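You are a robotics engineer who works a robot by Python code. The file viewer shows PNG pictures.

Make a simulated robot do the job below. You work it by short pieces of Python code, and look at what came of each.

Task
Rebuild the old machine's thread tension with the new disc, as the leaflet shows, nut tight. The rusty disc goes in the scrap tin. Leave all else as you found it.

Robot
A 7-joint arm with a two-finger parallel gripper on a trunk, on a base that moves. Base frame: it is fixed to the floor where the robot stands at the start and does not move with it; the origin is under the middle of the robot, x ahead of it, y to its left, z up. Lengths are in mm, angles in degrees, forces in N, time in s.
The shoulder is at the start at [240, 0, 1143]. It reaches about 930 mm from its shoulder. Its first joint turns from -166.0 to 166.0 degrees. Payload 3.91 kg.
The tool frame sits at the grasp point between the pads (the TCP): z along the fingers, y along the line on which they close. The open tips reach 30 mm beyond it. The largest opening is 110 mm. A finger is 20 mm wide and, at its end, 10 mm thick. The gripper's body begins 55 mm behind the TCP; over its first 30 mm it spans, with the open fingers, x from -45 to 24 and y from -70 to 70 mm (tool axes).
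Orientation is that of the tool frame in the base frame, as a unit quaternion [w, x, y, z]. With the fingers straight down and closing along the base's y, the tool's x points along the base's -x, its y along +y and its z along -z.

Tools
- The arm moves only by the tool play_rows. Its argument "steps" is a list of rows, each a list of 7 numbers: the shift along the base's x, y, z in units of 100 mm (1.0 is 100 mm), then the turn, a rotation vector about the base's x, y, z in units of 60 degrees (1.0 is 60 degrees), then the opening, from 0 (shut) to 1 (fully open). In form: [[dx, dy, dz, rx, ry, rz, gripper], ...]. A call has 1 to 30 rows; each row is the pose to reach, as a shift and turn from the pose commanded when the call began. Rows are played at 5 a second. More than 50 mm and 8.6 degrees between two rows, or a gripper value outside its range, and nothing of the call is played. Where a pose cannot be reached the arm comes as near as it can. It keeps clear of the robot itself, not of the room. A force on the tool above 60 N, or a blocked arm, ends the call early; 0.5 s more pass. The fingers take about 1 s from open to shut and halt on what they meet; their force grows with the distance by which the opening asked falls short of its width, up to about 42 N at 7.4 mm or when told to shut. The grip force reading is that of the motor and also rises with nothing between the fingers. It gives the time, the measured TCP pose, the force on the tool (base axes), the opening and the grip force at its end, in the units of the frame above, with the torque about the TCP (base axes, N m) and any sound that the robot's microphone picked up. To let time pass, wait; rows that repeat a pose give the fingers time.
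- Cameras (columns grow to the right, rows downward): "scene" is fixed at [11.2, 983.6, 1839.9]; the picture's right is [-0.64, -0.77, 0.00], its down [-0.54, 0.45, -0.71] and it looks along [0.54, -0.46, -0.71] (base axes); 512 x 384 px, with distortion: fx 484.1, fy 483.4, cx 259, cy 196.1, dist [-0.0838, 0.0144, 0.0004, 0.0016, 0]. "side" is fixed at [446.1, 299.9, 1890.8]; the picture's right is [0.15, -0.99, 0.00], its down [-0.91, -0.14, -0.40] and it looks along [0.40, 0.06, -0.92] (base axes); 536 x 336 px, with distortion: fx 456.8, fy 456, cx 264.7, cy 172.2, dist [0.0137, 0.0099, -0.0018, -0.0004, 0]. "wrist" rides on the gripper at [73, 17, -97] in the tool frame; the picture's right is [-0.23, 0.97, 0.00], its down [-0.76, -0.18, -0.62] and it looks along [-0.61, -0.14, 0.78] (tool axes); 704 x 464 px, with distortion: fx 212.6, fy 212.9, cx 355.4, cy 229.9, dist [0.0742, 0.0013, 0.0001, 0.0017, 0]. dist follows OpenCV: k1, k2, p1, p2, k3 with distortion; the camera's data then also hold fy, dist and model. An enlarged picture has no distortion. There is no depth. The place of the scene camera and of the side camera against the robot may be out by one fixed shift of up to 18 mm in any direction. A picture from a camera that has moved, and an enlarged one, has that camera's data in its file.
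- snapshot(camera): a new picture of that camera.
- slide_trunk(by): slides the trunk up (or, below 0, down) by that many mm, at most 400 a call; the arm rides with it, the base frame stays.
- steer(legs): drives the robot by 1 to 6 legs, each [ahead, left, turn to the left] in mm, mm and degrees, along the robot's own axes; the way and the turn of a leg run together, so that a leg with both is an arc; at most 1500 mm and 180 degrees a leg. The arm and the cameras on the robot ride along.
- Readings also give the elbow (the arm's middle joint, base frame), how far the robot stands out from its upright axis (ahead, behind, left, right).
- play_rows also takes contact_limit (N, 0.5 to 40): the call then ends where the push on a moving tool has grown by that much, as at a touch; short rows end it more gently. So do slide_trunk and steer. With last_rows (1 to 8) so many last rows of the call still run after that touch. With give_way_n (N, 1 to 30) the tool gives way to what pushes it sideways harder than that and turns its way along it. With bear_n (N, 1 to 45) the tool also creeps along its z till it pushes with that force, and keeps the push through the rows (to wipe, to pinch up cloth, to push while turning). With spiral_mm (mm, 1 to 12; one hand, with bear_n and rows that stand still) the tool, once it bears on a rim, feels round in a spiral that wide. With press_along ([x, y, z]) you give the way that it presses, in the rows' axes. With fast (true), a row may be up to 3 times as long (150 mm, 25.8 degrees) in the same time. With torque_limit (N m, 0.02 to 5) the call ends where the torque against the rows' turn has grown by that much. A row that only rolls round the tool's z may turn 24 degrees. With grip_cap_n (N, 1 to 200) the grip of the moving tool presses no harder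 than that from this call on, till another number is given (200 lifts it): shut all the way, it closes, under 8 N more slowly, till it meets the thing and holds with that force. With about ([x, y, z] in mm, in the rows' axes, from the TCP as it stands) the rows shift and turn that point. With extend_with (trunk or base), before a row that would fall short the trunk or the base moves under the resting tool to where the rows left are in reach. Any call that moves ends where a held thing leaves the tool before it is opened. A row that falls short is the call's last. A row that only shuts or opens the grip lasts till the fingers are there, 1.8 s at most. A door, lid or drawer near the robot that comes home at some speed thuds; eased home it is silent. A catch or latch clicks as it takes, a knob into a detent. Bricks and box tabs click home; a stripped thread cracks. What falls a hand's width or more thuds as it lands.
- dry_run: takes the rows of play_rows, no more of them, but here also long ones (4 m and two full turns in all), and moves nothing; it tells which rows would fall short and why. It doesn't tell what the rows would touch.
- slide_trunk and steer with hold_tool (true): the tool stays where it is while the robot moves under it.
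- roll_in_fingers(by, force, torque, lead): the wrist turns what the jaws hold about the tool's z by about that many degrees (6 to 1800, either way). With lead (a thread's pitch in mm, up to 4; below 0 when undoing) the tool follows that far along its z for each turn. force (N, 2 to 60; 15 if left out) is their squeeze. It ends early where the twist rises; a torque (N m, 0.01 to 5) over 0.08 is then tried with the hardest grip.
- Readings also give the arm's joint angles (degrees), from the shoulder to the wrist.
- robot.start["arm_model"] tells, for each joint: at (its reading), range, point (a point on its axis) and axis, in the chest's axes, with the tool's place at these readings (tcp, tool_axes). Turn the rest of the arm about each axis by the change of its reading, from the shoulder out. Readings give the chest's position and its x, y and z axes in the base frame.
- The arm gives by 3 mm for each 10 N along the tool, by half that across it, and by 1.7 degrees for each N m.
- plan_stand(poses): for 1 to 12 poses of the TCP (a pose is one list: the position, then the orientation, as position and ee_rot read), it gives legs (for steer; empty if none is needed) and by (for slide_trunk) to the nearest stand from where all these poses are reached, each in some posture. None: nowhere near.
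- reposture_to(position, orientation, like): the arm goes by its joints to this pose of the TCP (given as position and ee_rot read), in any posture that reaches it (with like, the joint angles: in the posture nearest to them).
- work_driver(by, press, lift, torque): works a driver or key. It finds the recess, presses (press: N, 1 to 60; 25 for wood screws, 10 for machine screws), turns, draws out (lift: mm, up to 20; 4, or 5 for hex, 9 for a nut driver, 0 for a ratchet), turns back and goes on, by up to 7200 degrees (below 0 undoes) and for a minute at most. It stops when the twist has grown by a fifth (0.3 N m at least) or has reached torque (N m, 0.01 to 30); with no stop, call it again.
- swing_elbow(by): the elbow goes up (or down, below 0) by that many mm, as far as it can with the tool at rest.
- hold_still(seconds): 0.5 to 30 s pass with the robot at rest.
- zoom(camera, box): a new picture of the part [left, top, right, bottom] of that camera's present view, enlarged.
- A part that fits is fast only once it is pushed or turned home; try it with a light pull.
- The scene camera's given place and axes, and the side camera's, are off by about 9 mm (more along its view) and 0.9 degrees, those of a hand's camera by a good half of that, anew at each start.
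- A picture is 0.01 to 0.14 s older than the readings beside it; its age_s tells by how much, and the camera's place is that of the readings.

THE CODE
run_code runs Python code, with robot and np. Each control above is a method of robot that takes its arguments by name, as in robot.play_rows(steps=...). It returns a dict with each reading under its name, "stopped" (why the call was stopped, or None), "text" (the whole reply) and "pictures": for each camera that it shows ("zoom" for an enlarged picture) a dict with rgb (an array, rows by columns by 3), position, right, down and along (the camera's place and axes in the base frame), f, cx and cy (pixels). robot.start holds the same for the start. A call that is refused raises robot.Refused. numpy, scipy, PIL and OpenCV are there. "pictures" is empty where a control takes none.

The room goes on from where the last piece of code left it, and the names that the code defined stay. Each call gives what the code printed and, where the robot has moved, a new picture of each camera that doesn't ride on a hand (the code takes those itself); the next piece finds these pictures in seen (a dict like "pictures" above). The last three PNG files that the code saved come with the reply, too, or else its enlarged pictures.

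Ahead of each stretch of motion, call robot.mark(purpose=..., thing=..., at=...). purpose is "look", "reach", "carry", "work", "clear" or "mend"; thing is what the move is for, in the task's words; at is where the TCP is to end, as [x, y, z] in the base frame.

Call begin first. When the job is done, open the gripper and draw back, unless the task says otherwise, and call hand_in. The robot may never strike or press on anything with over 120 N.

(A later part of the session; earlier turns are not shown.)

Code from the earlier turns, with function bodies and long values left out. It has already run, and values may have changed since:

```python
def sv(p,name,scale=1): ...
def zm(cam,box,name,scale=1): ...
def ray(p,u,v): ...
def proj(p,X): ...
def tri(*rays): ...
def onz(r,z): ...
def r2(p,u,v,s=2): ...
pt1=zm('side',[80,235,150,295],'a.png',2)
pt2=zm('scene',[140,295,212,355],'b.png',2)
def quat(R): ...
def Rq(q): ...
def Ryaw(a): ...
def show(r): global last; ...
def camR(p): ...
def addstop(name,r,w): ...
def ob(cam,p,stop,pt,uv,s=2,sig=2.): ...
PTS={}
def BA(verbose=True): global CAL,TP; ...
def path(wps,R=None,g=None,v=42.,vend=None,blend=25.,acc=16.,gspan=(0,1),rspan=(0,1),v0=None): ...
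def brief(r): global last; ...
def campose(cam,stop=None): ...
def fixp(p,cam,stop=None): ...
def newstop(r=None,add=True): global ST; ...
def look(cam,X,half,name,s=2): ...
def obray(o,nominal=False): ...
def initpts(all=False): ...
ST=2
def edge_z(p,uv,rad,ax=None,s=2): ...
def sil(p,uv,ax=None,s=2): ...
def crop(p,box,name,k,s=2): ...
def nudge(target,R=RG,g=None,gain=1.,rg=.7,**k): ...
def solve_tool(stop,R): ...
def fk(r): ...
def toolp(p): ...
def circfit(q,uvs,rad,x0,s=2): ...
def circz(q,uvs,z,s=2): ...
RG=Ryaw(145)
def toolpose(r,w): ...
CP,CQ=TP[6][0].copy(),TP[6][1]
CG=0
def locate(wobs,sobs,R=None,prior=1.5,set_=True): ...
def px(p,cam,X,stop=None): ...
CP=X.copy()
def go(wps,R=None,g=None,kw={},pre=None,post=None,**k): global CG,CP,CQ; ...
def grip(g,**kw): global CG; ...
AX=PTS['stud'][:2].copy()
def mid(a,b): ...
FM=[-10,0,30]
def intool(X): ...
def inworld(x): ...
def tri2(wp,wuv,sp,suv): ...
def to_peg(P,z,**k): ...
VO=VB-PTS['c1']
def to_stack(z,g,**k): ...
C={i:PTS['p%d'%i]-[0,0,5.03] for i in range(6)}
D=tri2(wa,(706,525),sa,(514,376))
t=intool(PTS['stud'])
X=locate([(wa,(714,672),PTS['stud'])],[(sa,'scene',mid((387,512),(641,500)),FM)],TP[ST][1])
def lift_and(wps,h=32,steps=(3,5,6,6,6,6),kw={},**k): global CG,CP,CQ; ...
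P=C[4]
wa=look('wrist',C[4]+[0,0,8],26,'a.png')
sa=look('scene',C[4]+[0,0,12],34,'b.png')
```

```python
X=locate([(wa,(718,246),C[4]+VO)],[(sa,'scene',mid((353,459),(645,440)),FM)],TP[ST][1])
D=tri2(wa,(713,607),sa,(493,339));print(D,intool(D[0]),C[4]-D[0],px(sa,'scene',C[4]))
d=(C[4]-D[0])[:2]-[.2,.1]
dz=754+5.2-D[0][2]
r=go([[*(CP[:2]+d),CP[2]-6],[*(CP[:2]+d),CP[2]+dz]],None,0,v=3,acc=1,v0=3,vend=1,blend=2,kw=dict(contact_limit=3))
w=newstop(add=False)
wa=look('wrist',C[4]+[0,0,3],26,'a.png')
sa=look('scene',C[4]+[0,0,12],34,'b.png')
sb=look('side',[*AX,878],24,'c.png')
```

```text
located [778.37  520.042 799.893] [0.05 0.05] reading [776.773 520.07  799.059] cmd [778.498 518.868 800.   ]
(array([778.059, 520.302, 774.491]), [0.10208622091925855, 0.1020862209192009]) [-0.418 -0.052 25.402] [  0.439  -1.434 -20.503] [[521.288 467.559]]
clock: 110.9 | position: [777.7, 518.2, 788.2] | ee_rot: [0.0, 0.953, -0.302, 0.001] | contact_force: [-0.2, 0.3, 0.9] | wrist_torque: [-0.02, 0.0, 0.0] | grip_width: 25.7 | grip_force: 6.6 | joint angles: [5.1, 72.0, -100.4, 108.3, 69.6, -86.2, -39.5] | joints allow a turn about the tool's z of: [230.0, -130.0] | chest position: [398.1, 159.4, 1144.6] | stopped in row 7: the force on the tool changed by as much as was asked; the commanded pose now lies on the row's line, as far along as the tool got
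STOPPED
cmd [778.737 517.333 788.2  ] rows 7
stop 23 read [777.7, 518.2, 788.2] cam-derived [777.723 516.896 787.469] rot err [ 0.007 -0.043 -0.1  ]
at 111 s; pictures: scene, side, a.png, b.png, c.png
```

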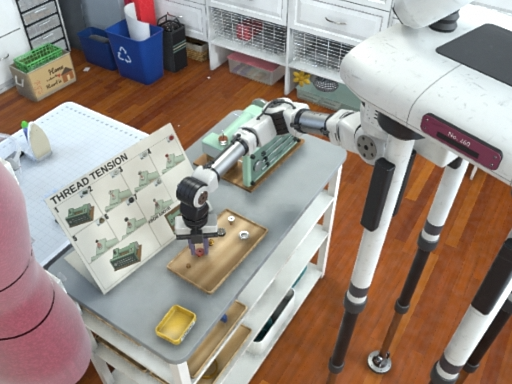

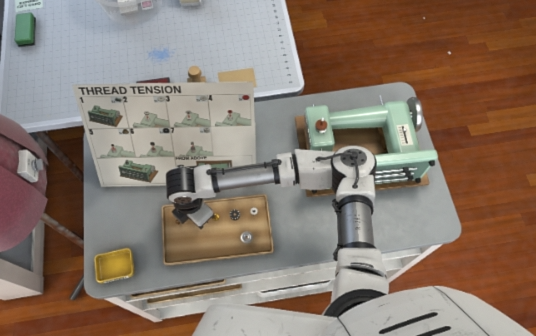

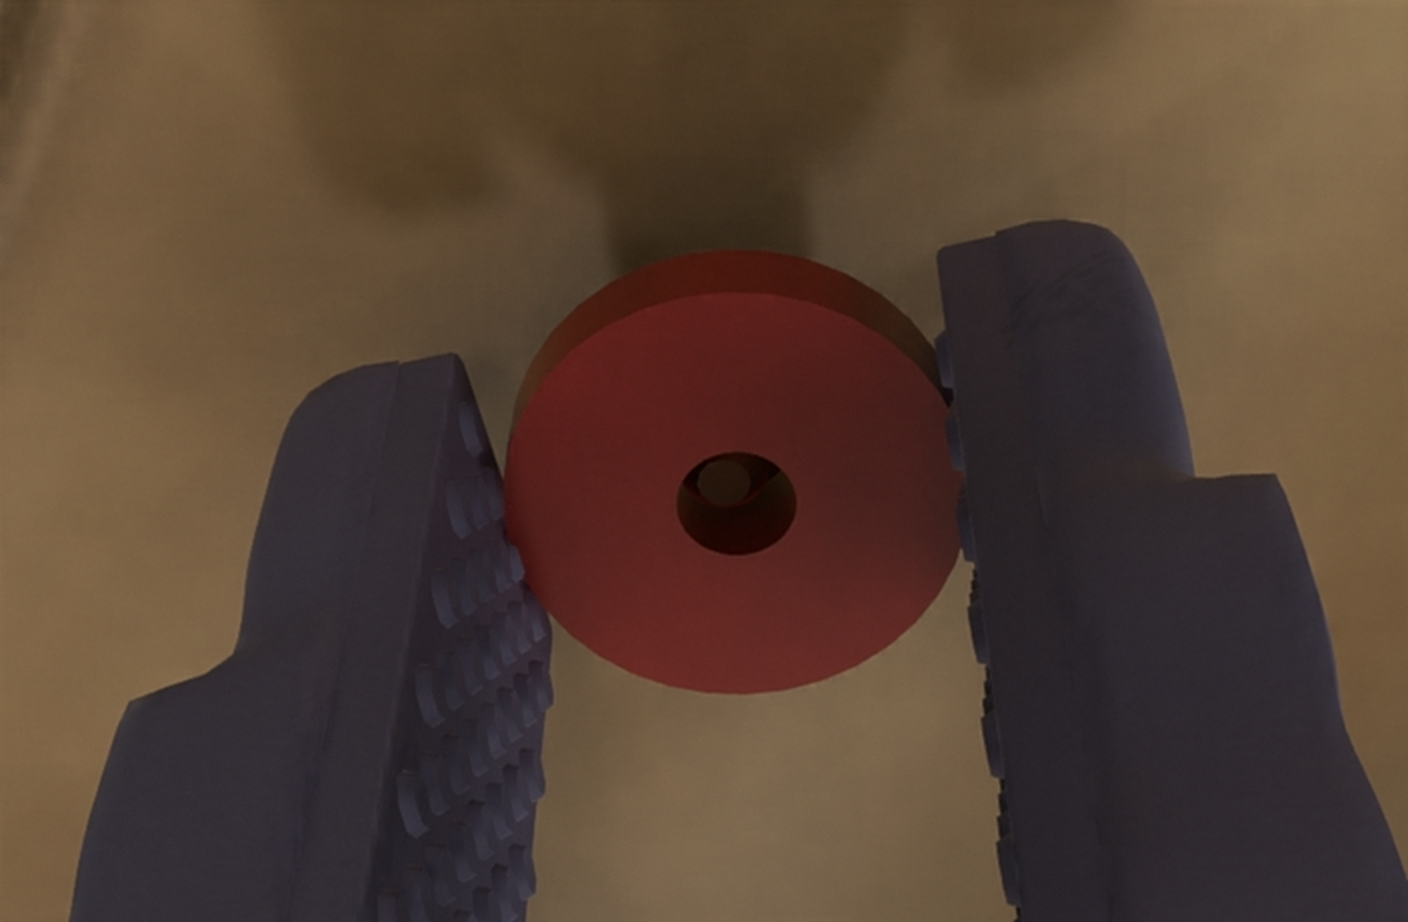

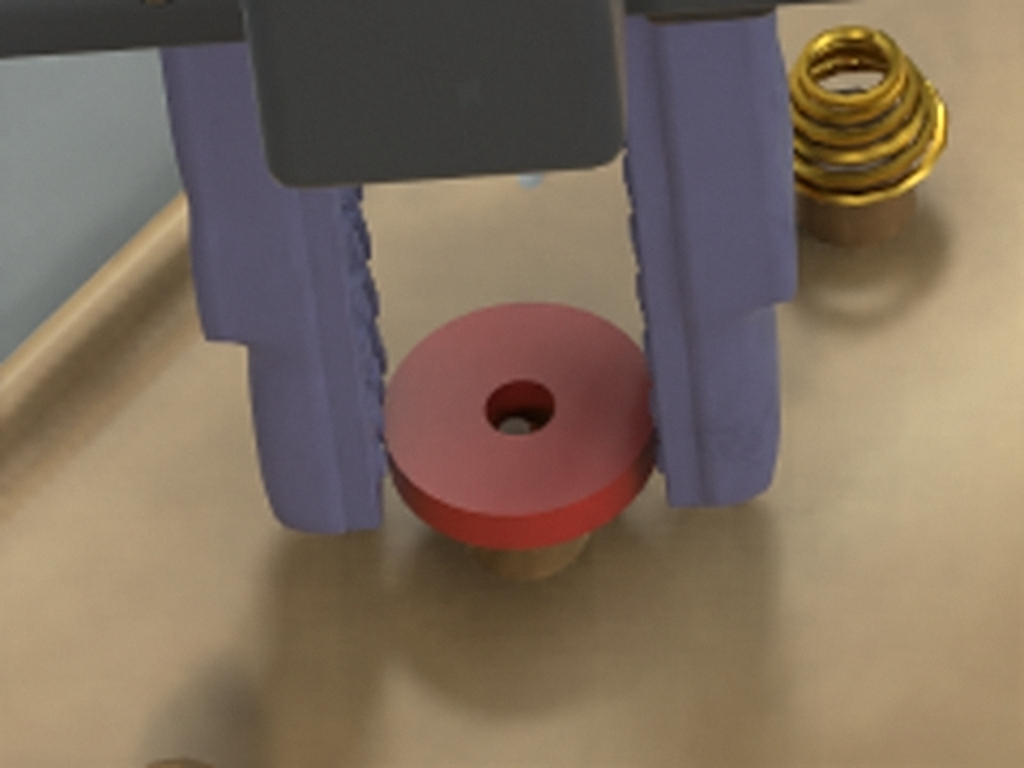

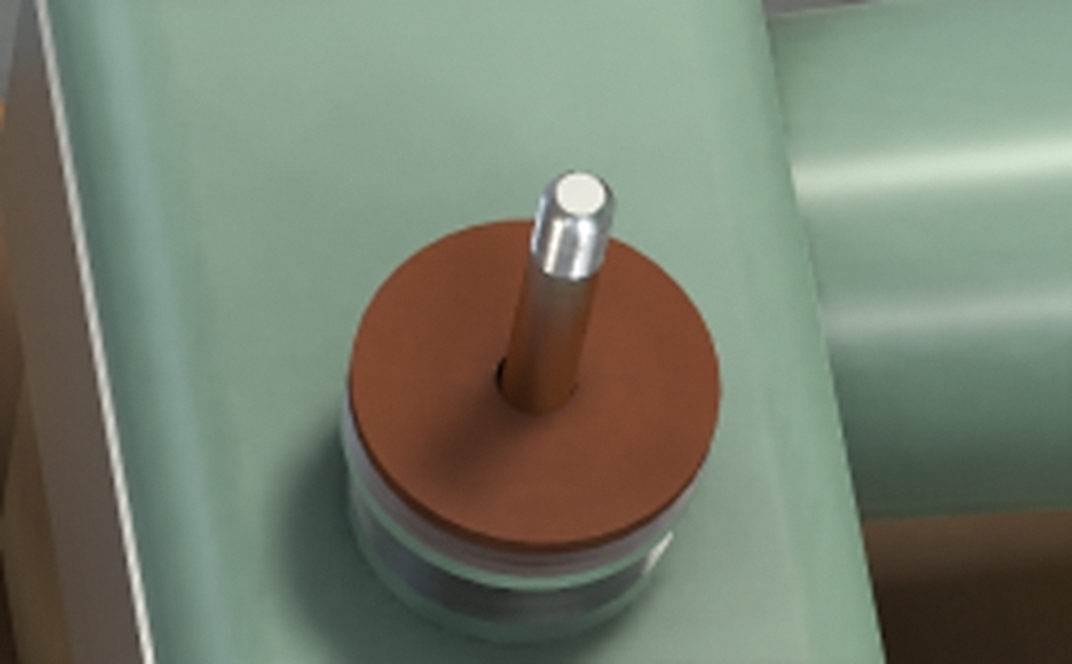

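```python
X=locate([(wa,(723,482),PTS['p4'])],[(sa,'scene',mid((381,528),(670,508)),FM)],TP[ST][1])
D=tri2(wa,(737,504),sa,(520,408));Pn=tri2(wa,(723,482),sa,(516,428));print(D,Pn,Pn[0]-D[0])
d=(Pn[0]-D[0]);dz=754+5.2-D[0][2]
r=go([CP+[d[0],d[1],-.3],CP+[d[0],d[1],dz]],None,0,v=1.3,acc=2,blend=.5,kw=dict(contact_limit=3))
w=newstop(add=False)
wa=look('wrist',C[4]+[0,0,3],26,'a.png')
sa=look('scene',C[4]+[0,0,12],34,'b.png')
```

```text
located [778.69  517.817 787.694] [0.13 0.13] reading [777.474 517.421 787.333] cmd [778.737 517.333 788.2  ]
(array([778.421, 518.12 , 762.305]), [0.11219302623863231, 0.11219302623841641]) (array([778.769, 518.746, 759.521]), [0.000973367083965743, 0.0009733670838381861]) [ 0.349  0.626 -2.784]
clock: 112.0 | position: [778.5, 518.2, 786.8] | ee_rot: [0.0, 0.953, -0.302, 0.001] | contact_force: [0.0, 0.5, 0.5] | wrist_torque: [-0.01, -0.01, 0.01] | grip_width: 25.7 | grip_force: 6.9 | joint angles: [5.0, 71.9, -100.3, 108.2, 69.6, -86.3, -39.5] | joints allow a turn about the tool's z of: [230.0, -130.0] | chest position: [398.1, 159.5, 1144.7] | stopped in row 3: the force on the tool changed by as much as was asked; the commanded pose now lies on the row's line, as far along as the tool got
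STOPPED
cmd [779.086 517.959 786.8  ] rows 3
stop 24 read [778.5, 518.2, 786.8] cam-derived [777.5   518.198 786.683] rot err [-0.004 -0.016 -0.123]
at 112 s; pictures: scene, side, a.png, b.png
```

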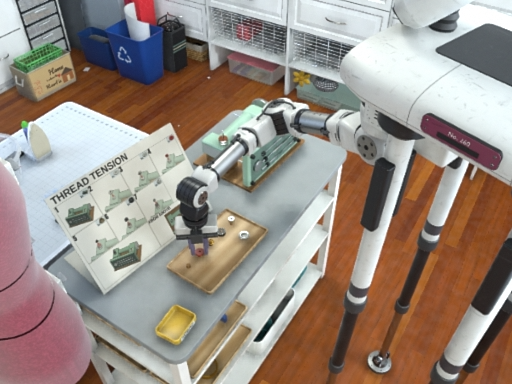

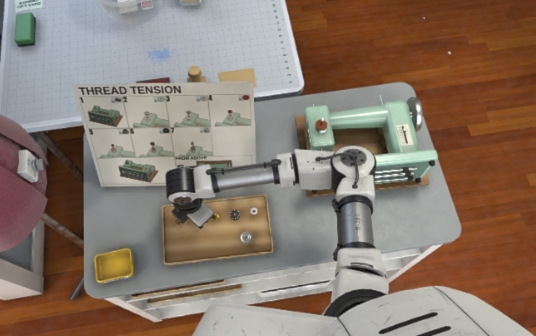

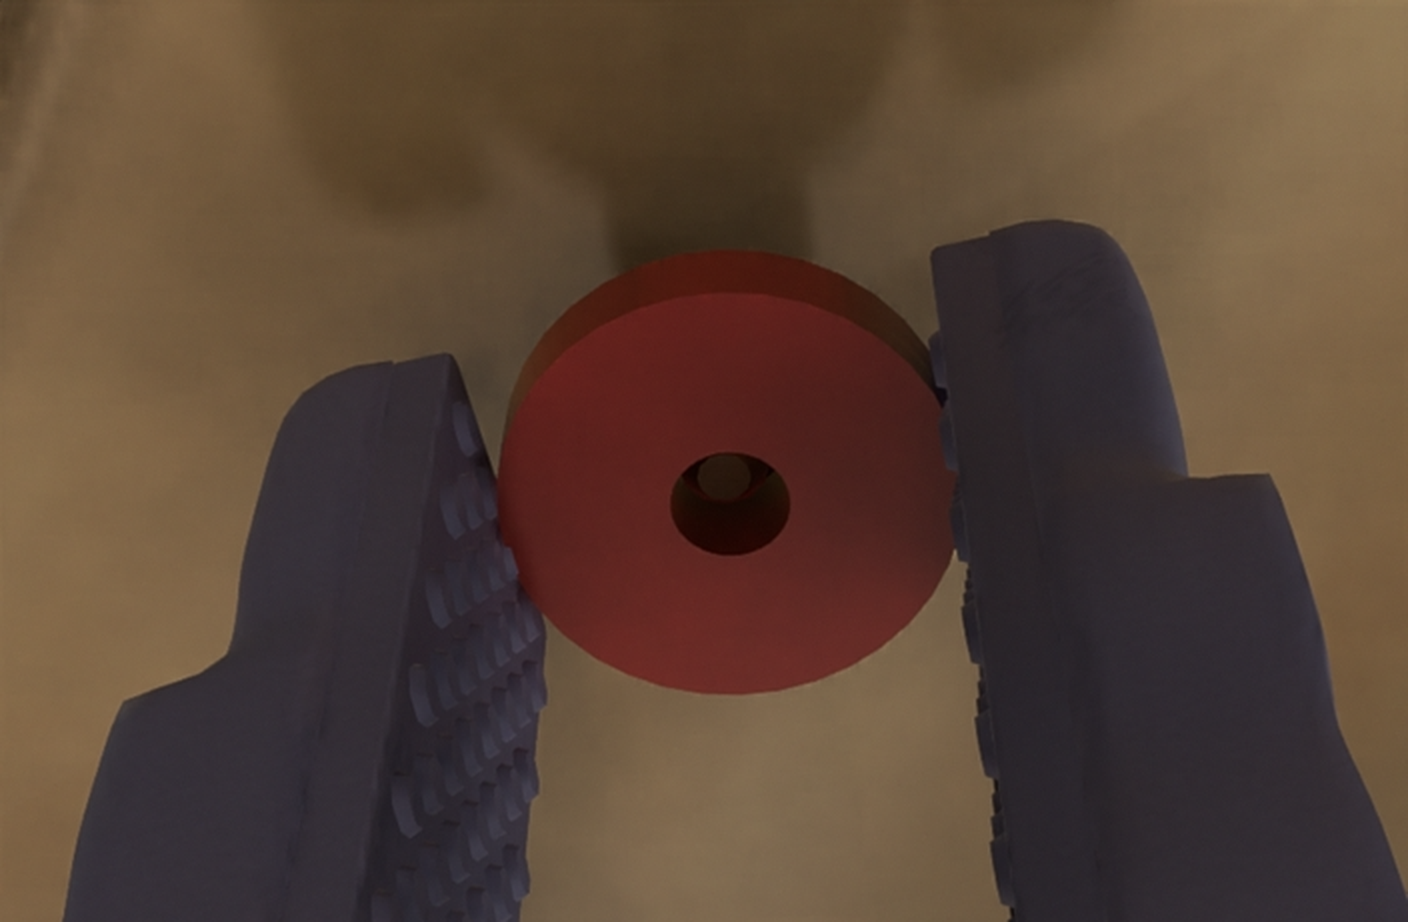

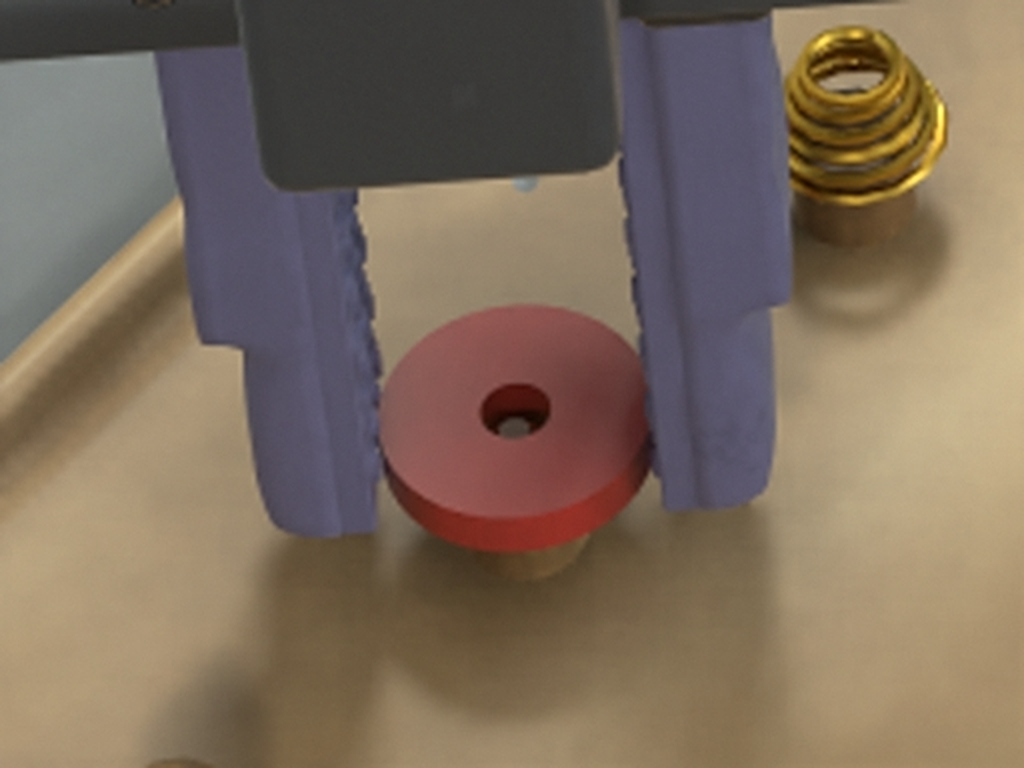

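```python
X=locate([(wa,(723,478),Pn[0])],[(sa,'scene',mid((377,531),(666,511)),FM)],TP[ST][1])
D=tri2(wa,(730,504),sa,(515,411));print(D);XRED=X.copy()
CP[2]=X[2]
robot.mark(purpose='clear',thing='red washer',at=list(X))
grip(35)
robot.mark(purpose='reach',thing='rusty disc',at=[*AX,896])
OFFS=np.array([.4,-.4,0])
r=to_stack(896,41)
w=newstop(add=False)
wa=look('wrist',[*AX,876],26,'a.png')
sa=look('scene',[*AX,876],30,'b.png')
sb=look('scene',C[4],30,'c.png')
```

```text
located [778.778 518.335 787.592] [0.05 0.05] reading [777.578 518.092 786.635] cmd [779.086 517.959 786.8  ]
(array([778.518, 518.656, 762.194]), [0.09920593585464824, 0.09920593585433098])
clock: 112.7 | position: [778.5, 518.1, 786.8] | ee_rot: [0.0, 0.953, -0.302, 0.001] | contact_force: [-0.7, 0.1, 0.2] | mean force: [0.22, -0.11, 0.1] | wrist_torque: [0.0, 0.02, -0.02] | grip_width: 35.5 | grip_force: 0.1 | joint angles: [5.0, 71.9, -100.3, 108.2, 69.6, -86.3, -39.5] | joints allow a turn about the tool's z of: [230.0, -130.0] | chest position: [398.1, 159.5, 1144.7]
clock: 116.5 | position: [1038.8, 227.6, 897.2] | ee_rot: [0.0, 0.953, -0.302, 0.001] | contact_force: [0.3, -0.1, 0.3] | wrist_torque: [0.03, 0.01, 0.02] | grip_width: 41.4 | grip_force: 0.0 | joint angles: [39.2, 79.7, -86.7, 93.2, 79.9, -93.8, -91.7] | joints allow a turn about the tool's z of: [270.0, -80.0] | chest position: [398.1, 159.5, 1144.8]
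cmd [1038.959  228.417  896.   ] rows 17
stop 25 read [1038.8, 227.6, 897.2] cam-derived [1039.56   230.53   897.313] rot err [-0.029 -0.068 -0.094]
at 117 s; pictures: scene, side, a.png, b.png, c.png
```

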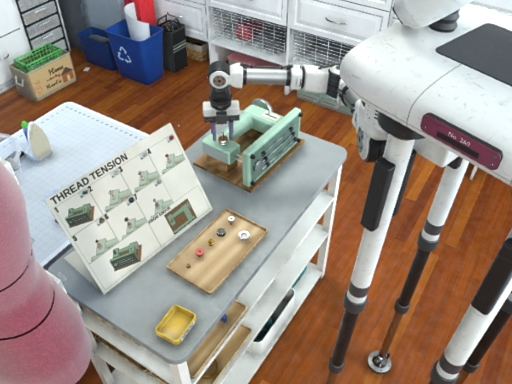

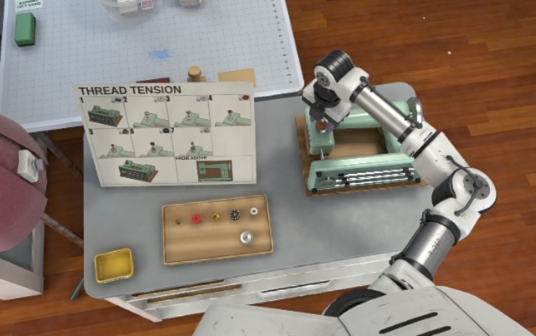

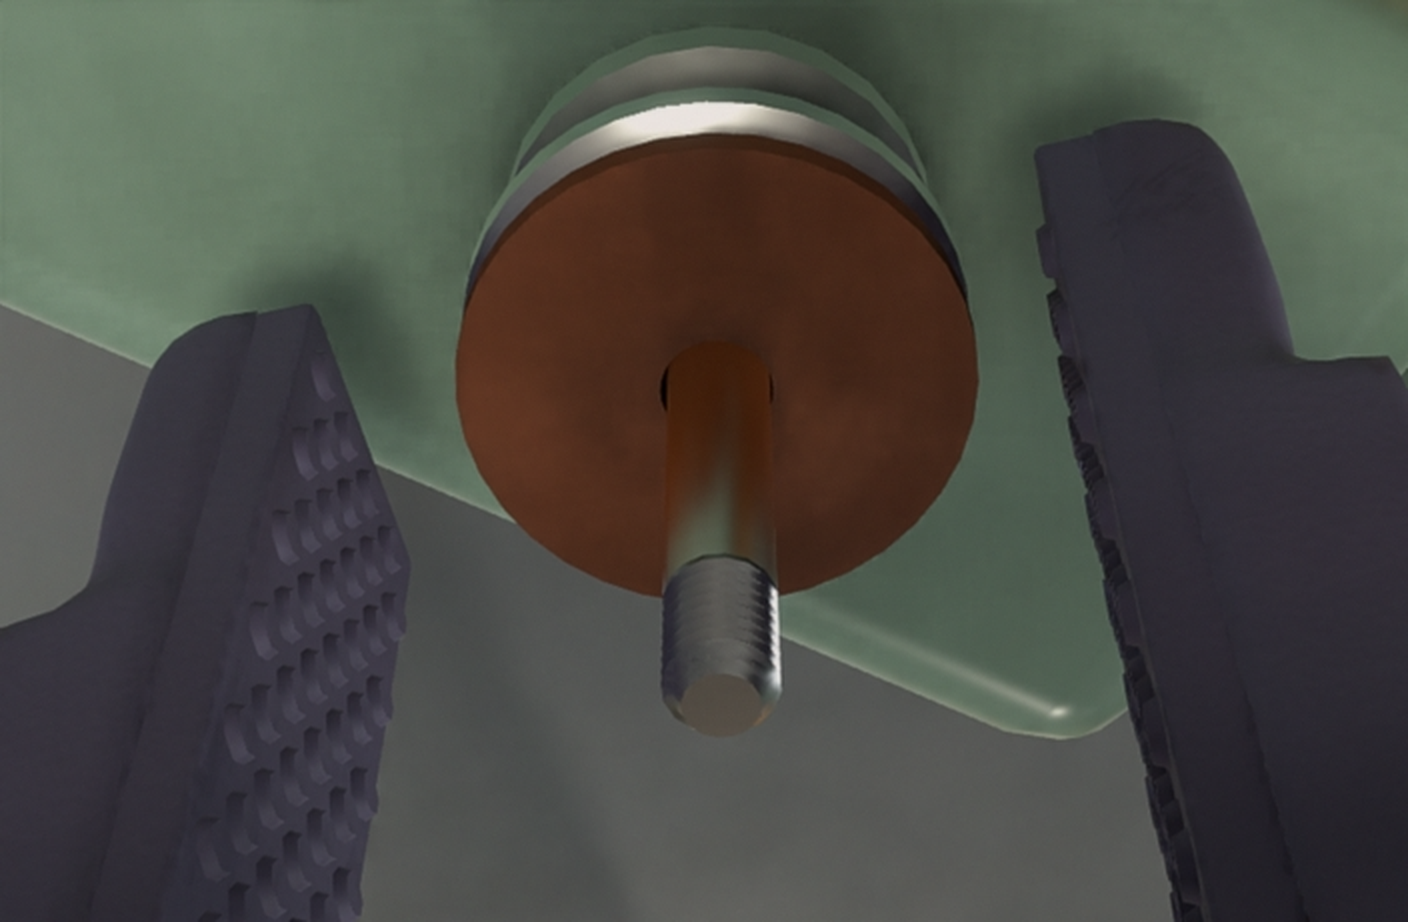

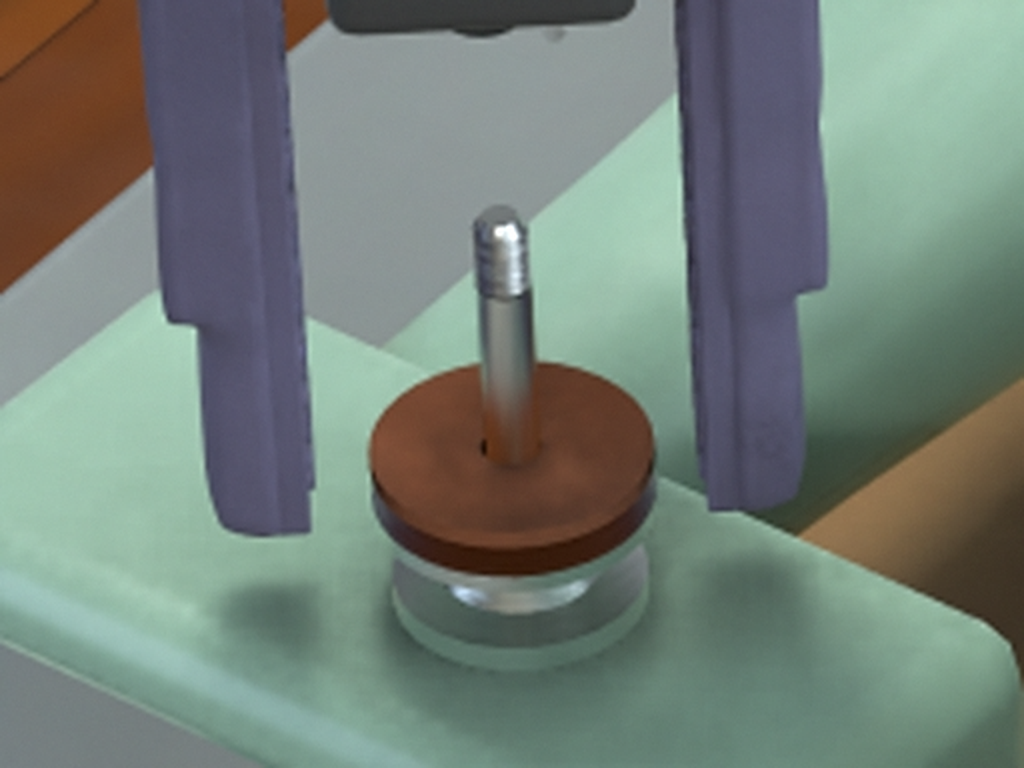

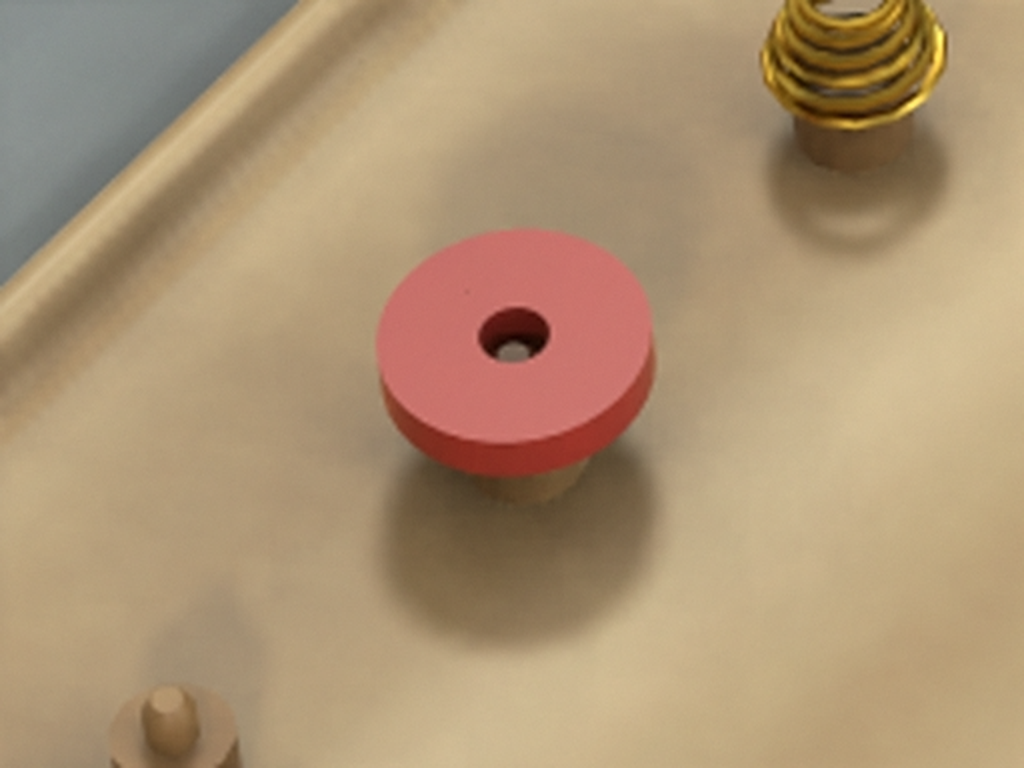

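```python
X=locate([(wa,(722,705),PTS['stud'])],[(sa,'scene',mid((311,533),(708,513)),FM)],TP[ST][1])
print(intool(PTS['stud']),tri2(wa,(717,388),sa,(512,447)))
qw=fixp(wa,'wrist',ST);qs=fixp(sa,'scene')
for z in (868,868.5,869,869.5): print(z,circz(qw,[(715,149),(457,375),(484,480),(560,558),(640,593),(840,576),(930,505),(977,380)],z),circz(qs,[(371,452),(395,402),(450,369),(580,369),(635,405),(654,450),(513,534)],z))
```

```text
located [1038.768  229.77   896.479] [0.08 0.08] reading [1038.688  229.111  896.581] cmd [1038.959  228.417  896.   ]
[ 0.381  0.9   -3.035] (array([1038.493,  228.915,  868.923]), [0.04790210230769359, 0.04790210230782426])
868 (array([1038.053,  229.517,   15.455]), np.float64(0.039641402077156176)) (array([1039.574,  228.154,   15.42 ]), np.float64(0.2089806833199568))
868.5 (array([1038.253,  229.296,   15.396]), np.float64(0.03948885967036606)) (array([1039.036,  228.539,   15.412]), np.float64(0.2088713086143934))
869 (array([1038.453,  229.075,   15.336]), np.float64(0.039336317263547686)) (array([1038.499,  228.924,   15.404]), np.float64(0.20876193390882108))
869.5 (array([1038.653,  228.854,   15.277]), np.float64(0.03918377485676321)) (array([1037.961,  229.309,   15.396]), np.float64(0.2086525592032698))
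at 117 s; pictures: none, as the robot has not moved
```

```python
r=nudge([1038.5,228.95,895.4],g=37,gain=.85,rg=0,post=0,kw=dict(grip_cap_n=12))
w=newstop(add=False)
wa=look('wrist',[*AX,876],26,'a.png')
sa=look('scene',[*AX,876],30,'b.png')
```

```text
clock: 117.8 | position: [1037.5, 228.7, 895.2] | ee_rot: [0.001, 0.953, -0.302, 0.002] | contact_force: [0.7, -0.7, 0.0] | wrist_torque: [-0.04, 0.0, 0.0] | grip_width: 30.5 | grip_force: 10.9 | joint angles: [39.3, 79.6, -86.8, 93.4, 79.8, -93.7, -91.7] | joints allow a turn about the tool's z of: [270.0, -80.0] | chest position: [398.1, 159.5, 1144.8]
cmd [1038.731  227.72   895.083] rows 2
stop 26 read [1037.5, 228.7, 895.2] cam-derived [1038.593  228.973  895.663] rot err [-0.045 -0.107 -0.061]
at 118 s; pictures: scene, side, a.png, b.png
```

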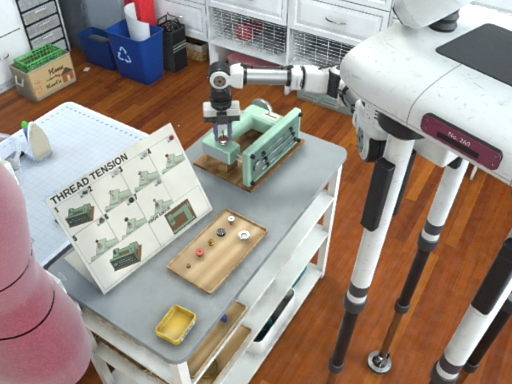

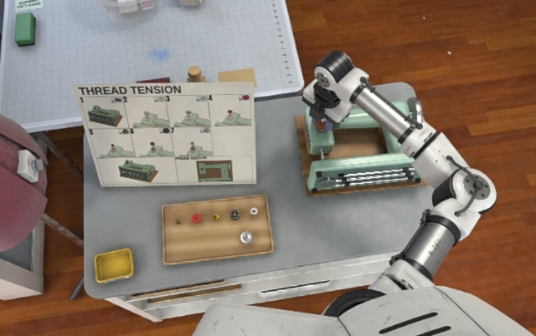

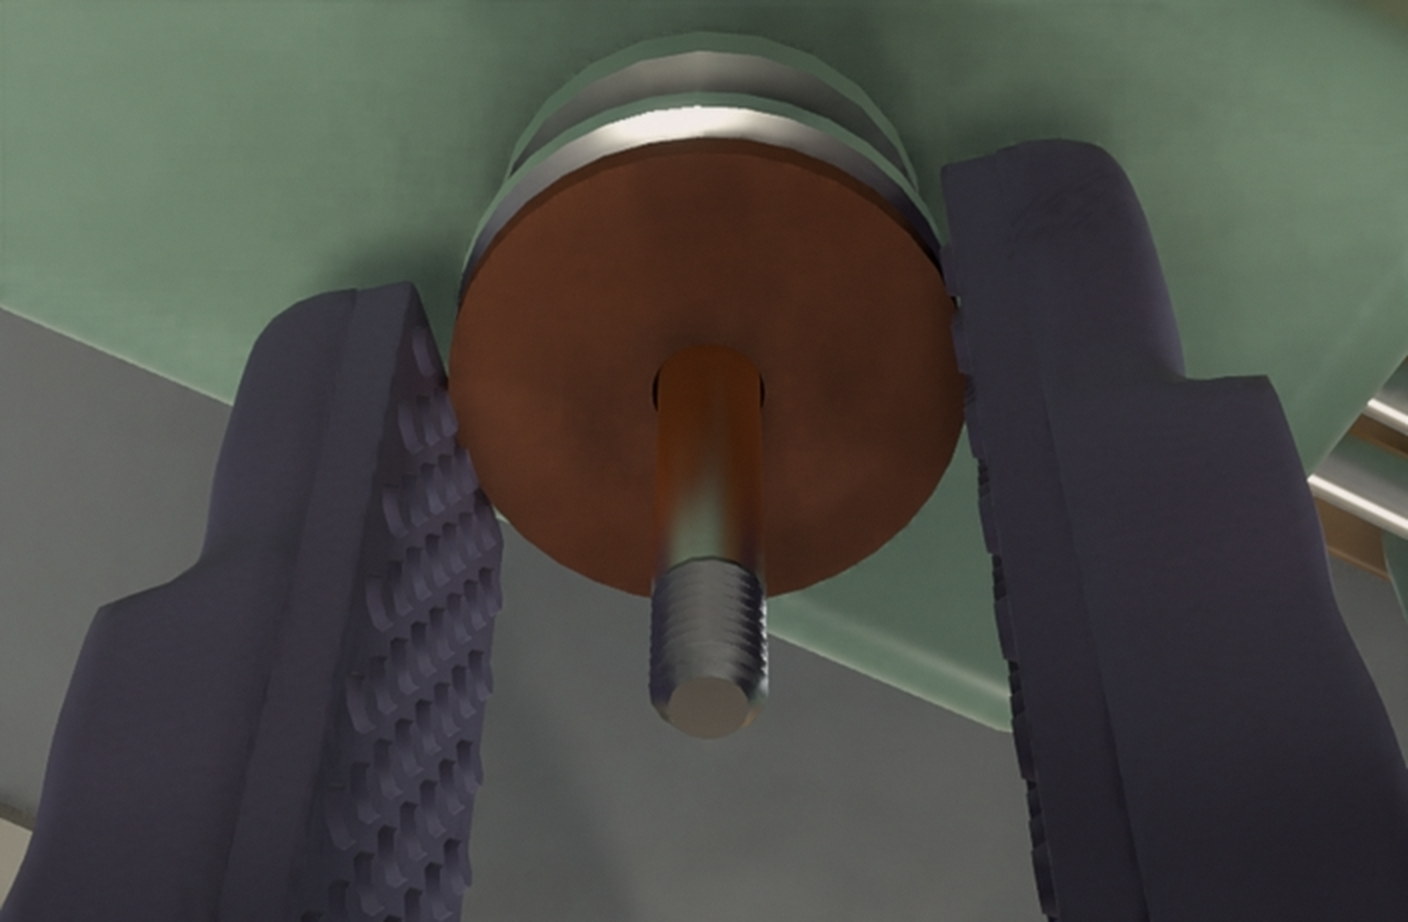

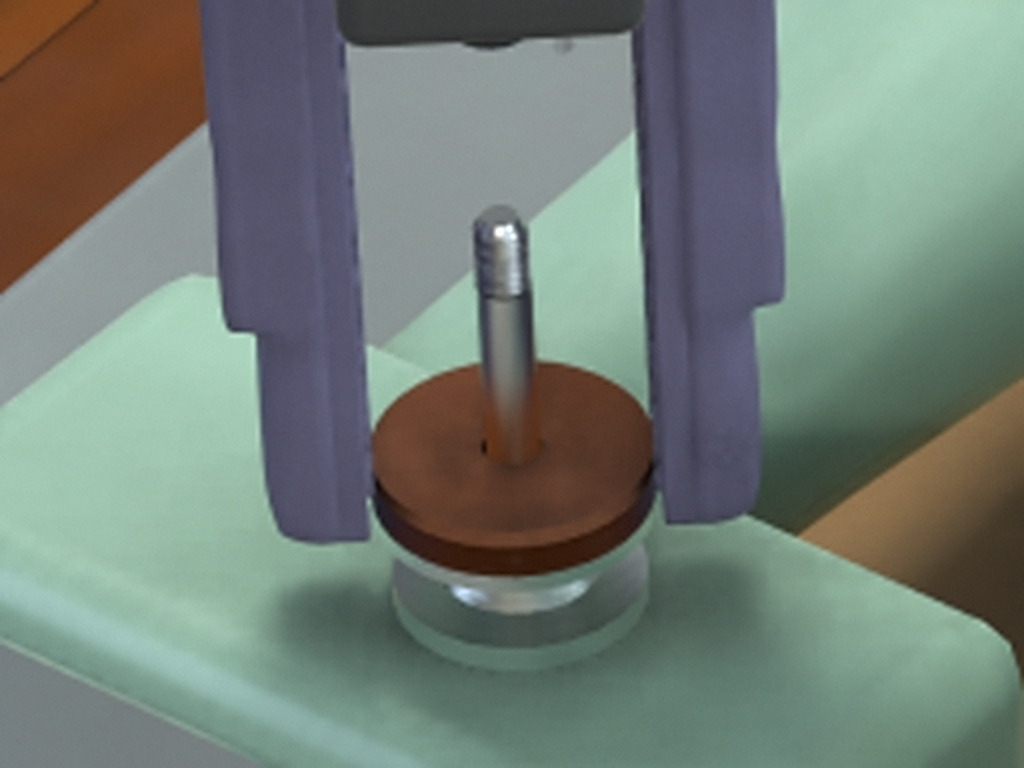

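```python
X=locate([(wa,(708,707),PTS['stud'])],[(sa,'scene',mid((369,540),(665,525)),FM)],TP[ST][1]);OFFS=CP-X
TIN=np.array([tri(r2(fixp(pt1,'side'),*a),r2(fixp(pt2,'scene'),*b))[0] for a,b in [((322,235),(263,440)),((685,155),(505,130)),((718,425),(755,243)),((345,508),(515,578))]]);TC=TIN.mean(0);print(TC)
robot.mark(purpose='carry',thing='rusty disc',at=[*TC[:2],775])
r=go([CP+[0,0,44]],None,0,v=7,acc=2,v0=3,vend=7)
w=newstop(add=False)
wa=look('wrist',[*AX,885],32,'a.png')
sa=look('scene',[*AX,885],40,'b.png')
sb=look('side',[*AX,875],30,'c.png')
```

```text
located [1037.988  229.307  895.401] [0. 0.] reading [1037.656  229.037  895.   ] cmd [1038.731  227.72   895.083]
[632.619 698.245 761.128]
clock: 119.9 | position: [1037.4, 227.3, 938.8] | ee_rot: [0.001, 0.953, -0.302, 0.002] | contact_force: [-0.7, 0.8, -0.1] | wrist_torque: [-0.01, 0.0, 0.0] | grip_width: 30.3 | grip_force: 10.7 | joint angles: [39.1, 82.3, -83.0, 93.9, 82.6, -97.4, -91.3] | joints allow a turn about the tool's z of: [260.0, -80.0] | chest position: [398.2, 159.4, 1144.8]
cmd [1038.731  227.72   939.083] rows 8
stop 27 read [1037.4, 227.3, 938.8] cam-derived [1038.642  228.     938.596] rot err [-0.089 -0.135 -0.062]
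at 120 s; pictures: scene, side, a.png, b.png, c.png
```

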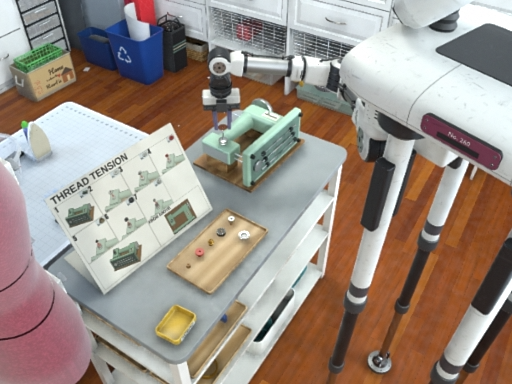

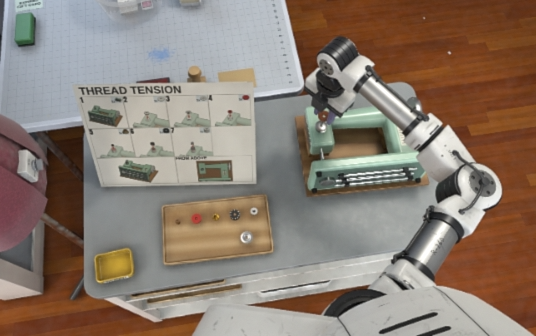

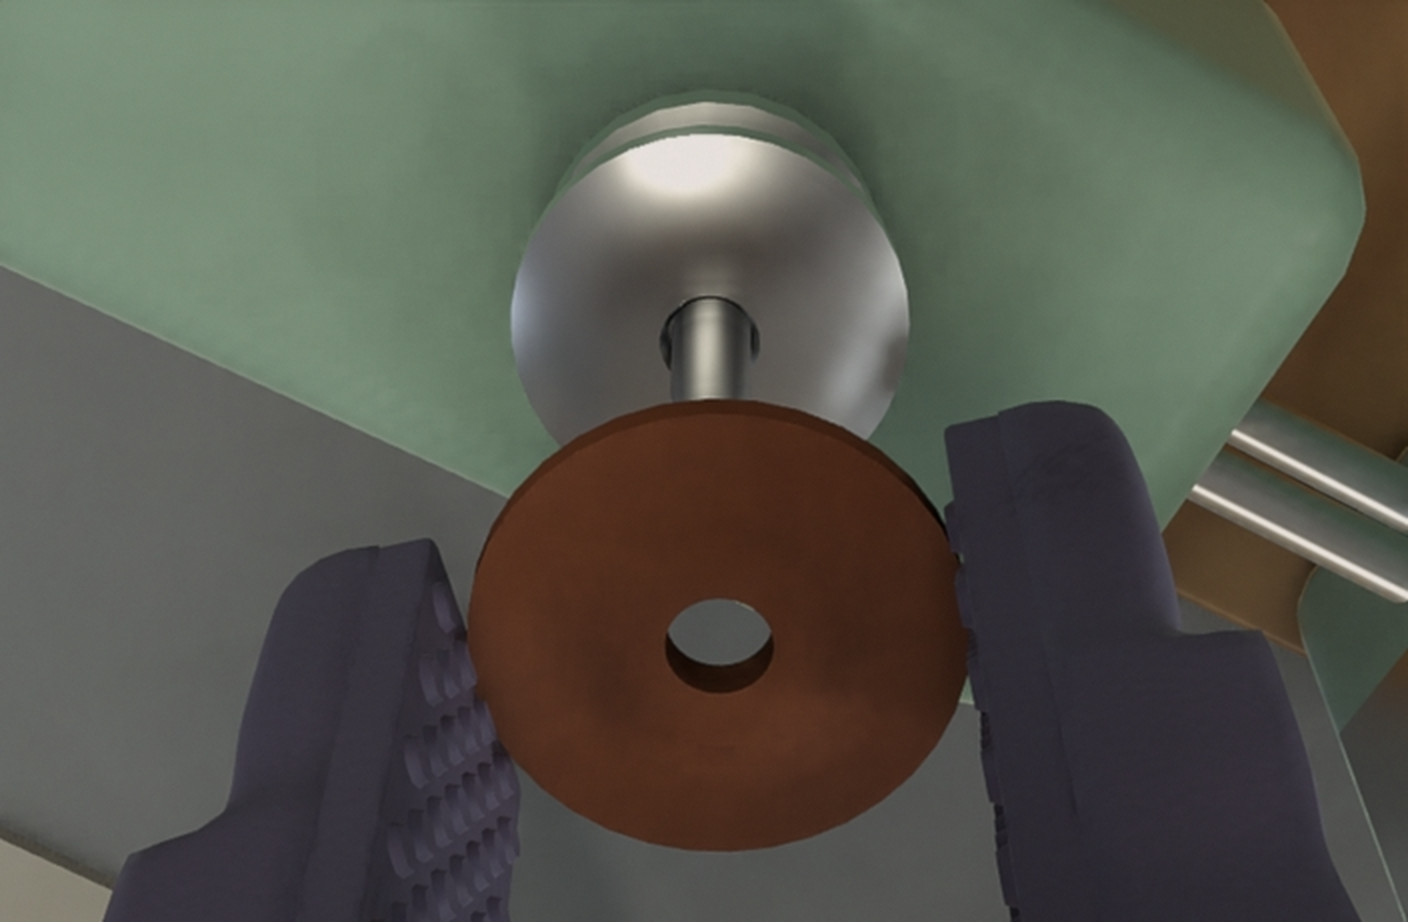

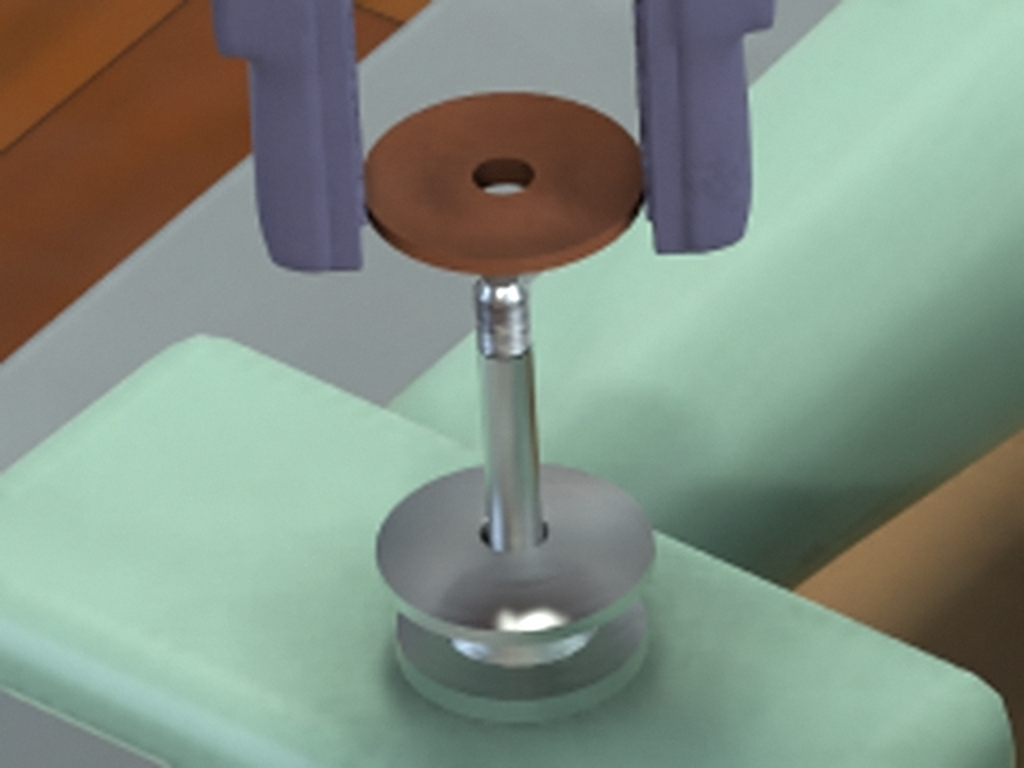

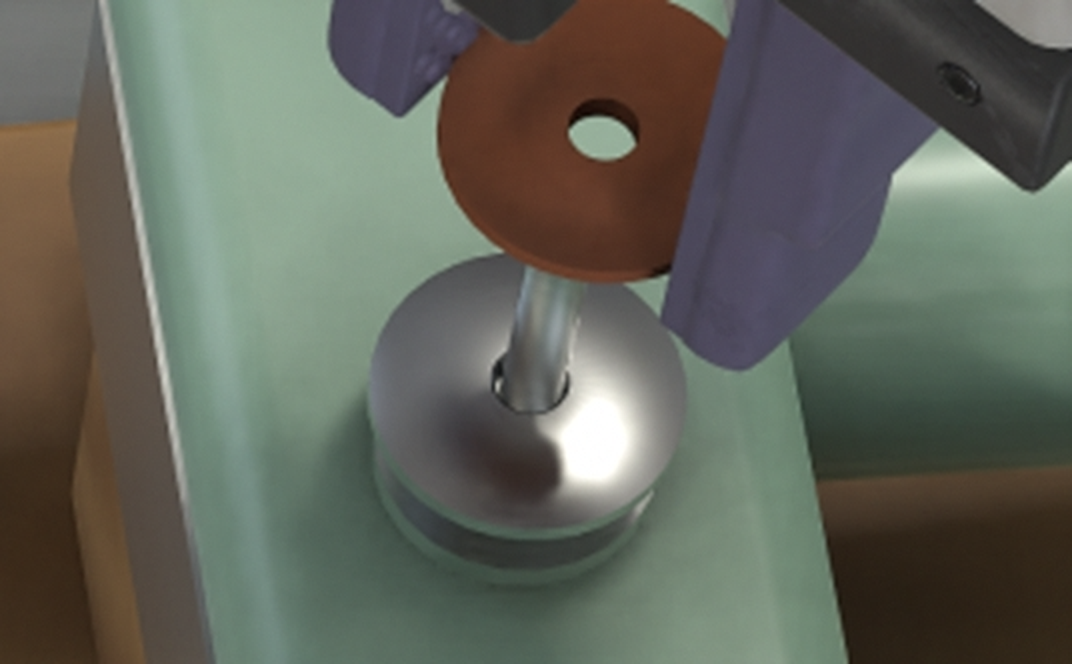

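```python
LD=tri(r2(fixp(sa,'scene'),515,533),r2(fixp(sb,'side'),531,381),r2(fixp(wa,'wrist',ST),710,341));print(LD)
RT=Ryaw(185)
r=go([[*CP[:2],975],[820,400,955],[*TC[:2],870],[*TC[:2],790]],RT,0,blend=60,v0=10,vend=7,acc=12,rspan=(.3,.85))
w=newstop(add=False)
wa=look('wrist',TC+[0,0,-10],55,'a.png')
sa=look('scene',TC+[0,0,-5],60,'b.png')
```

```text
(array([1038.272,  228.784,  865.108]), [0.18354804900620322, 0.06175552586095342, 0.17582453726459082])
clock: 124.4 | position: [632.8, 700.7, 787.6] | ee_rot: [0.0, 0.999, 0.041, 0.001] | contact_force: [0.0, 0.4, 0.8] | wrist_torque: [0.0, -0.04, 0.0] | grip_width: 30.3 | grip_force: 10.0 | joint angles: [-31.9, 74.5, -95.7, 85.6, 74.7, -83.4, -65.8] | joints allow a turn about the tool's z of: [260.0, -100.0] | chest position: [398.8, 160.3, 1144.3]
cmd [632.619 698.245 790.   ] rows 21
stop 28 read [632.8, 700.7, 787.6] cam-derived [632.057 700.278 789.535] rot err [-0.023 -0.134 39.796]
at 124 s; pictures: scene, side, a.png, b.png
```

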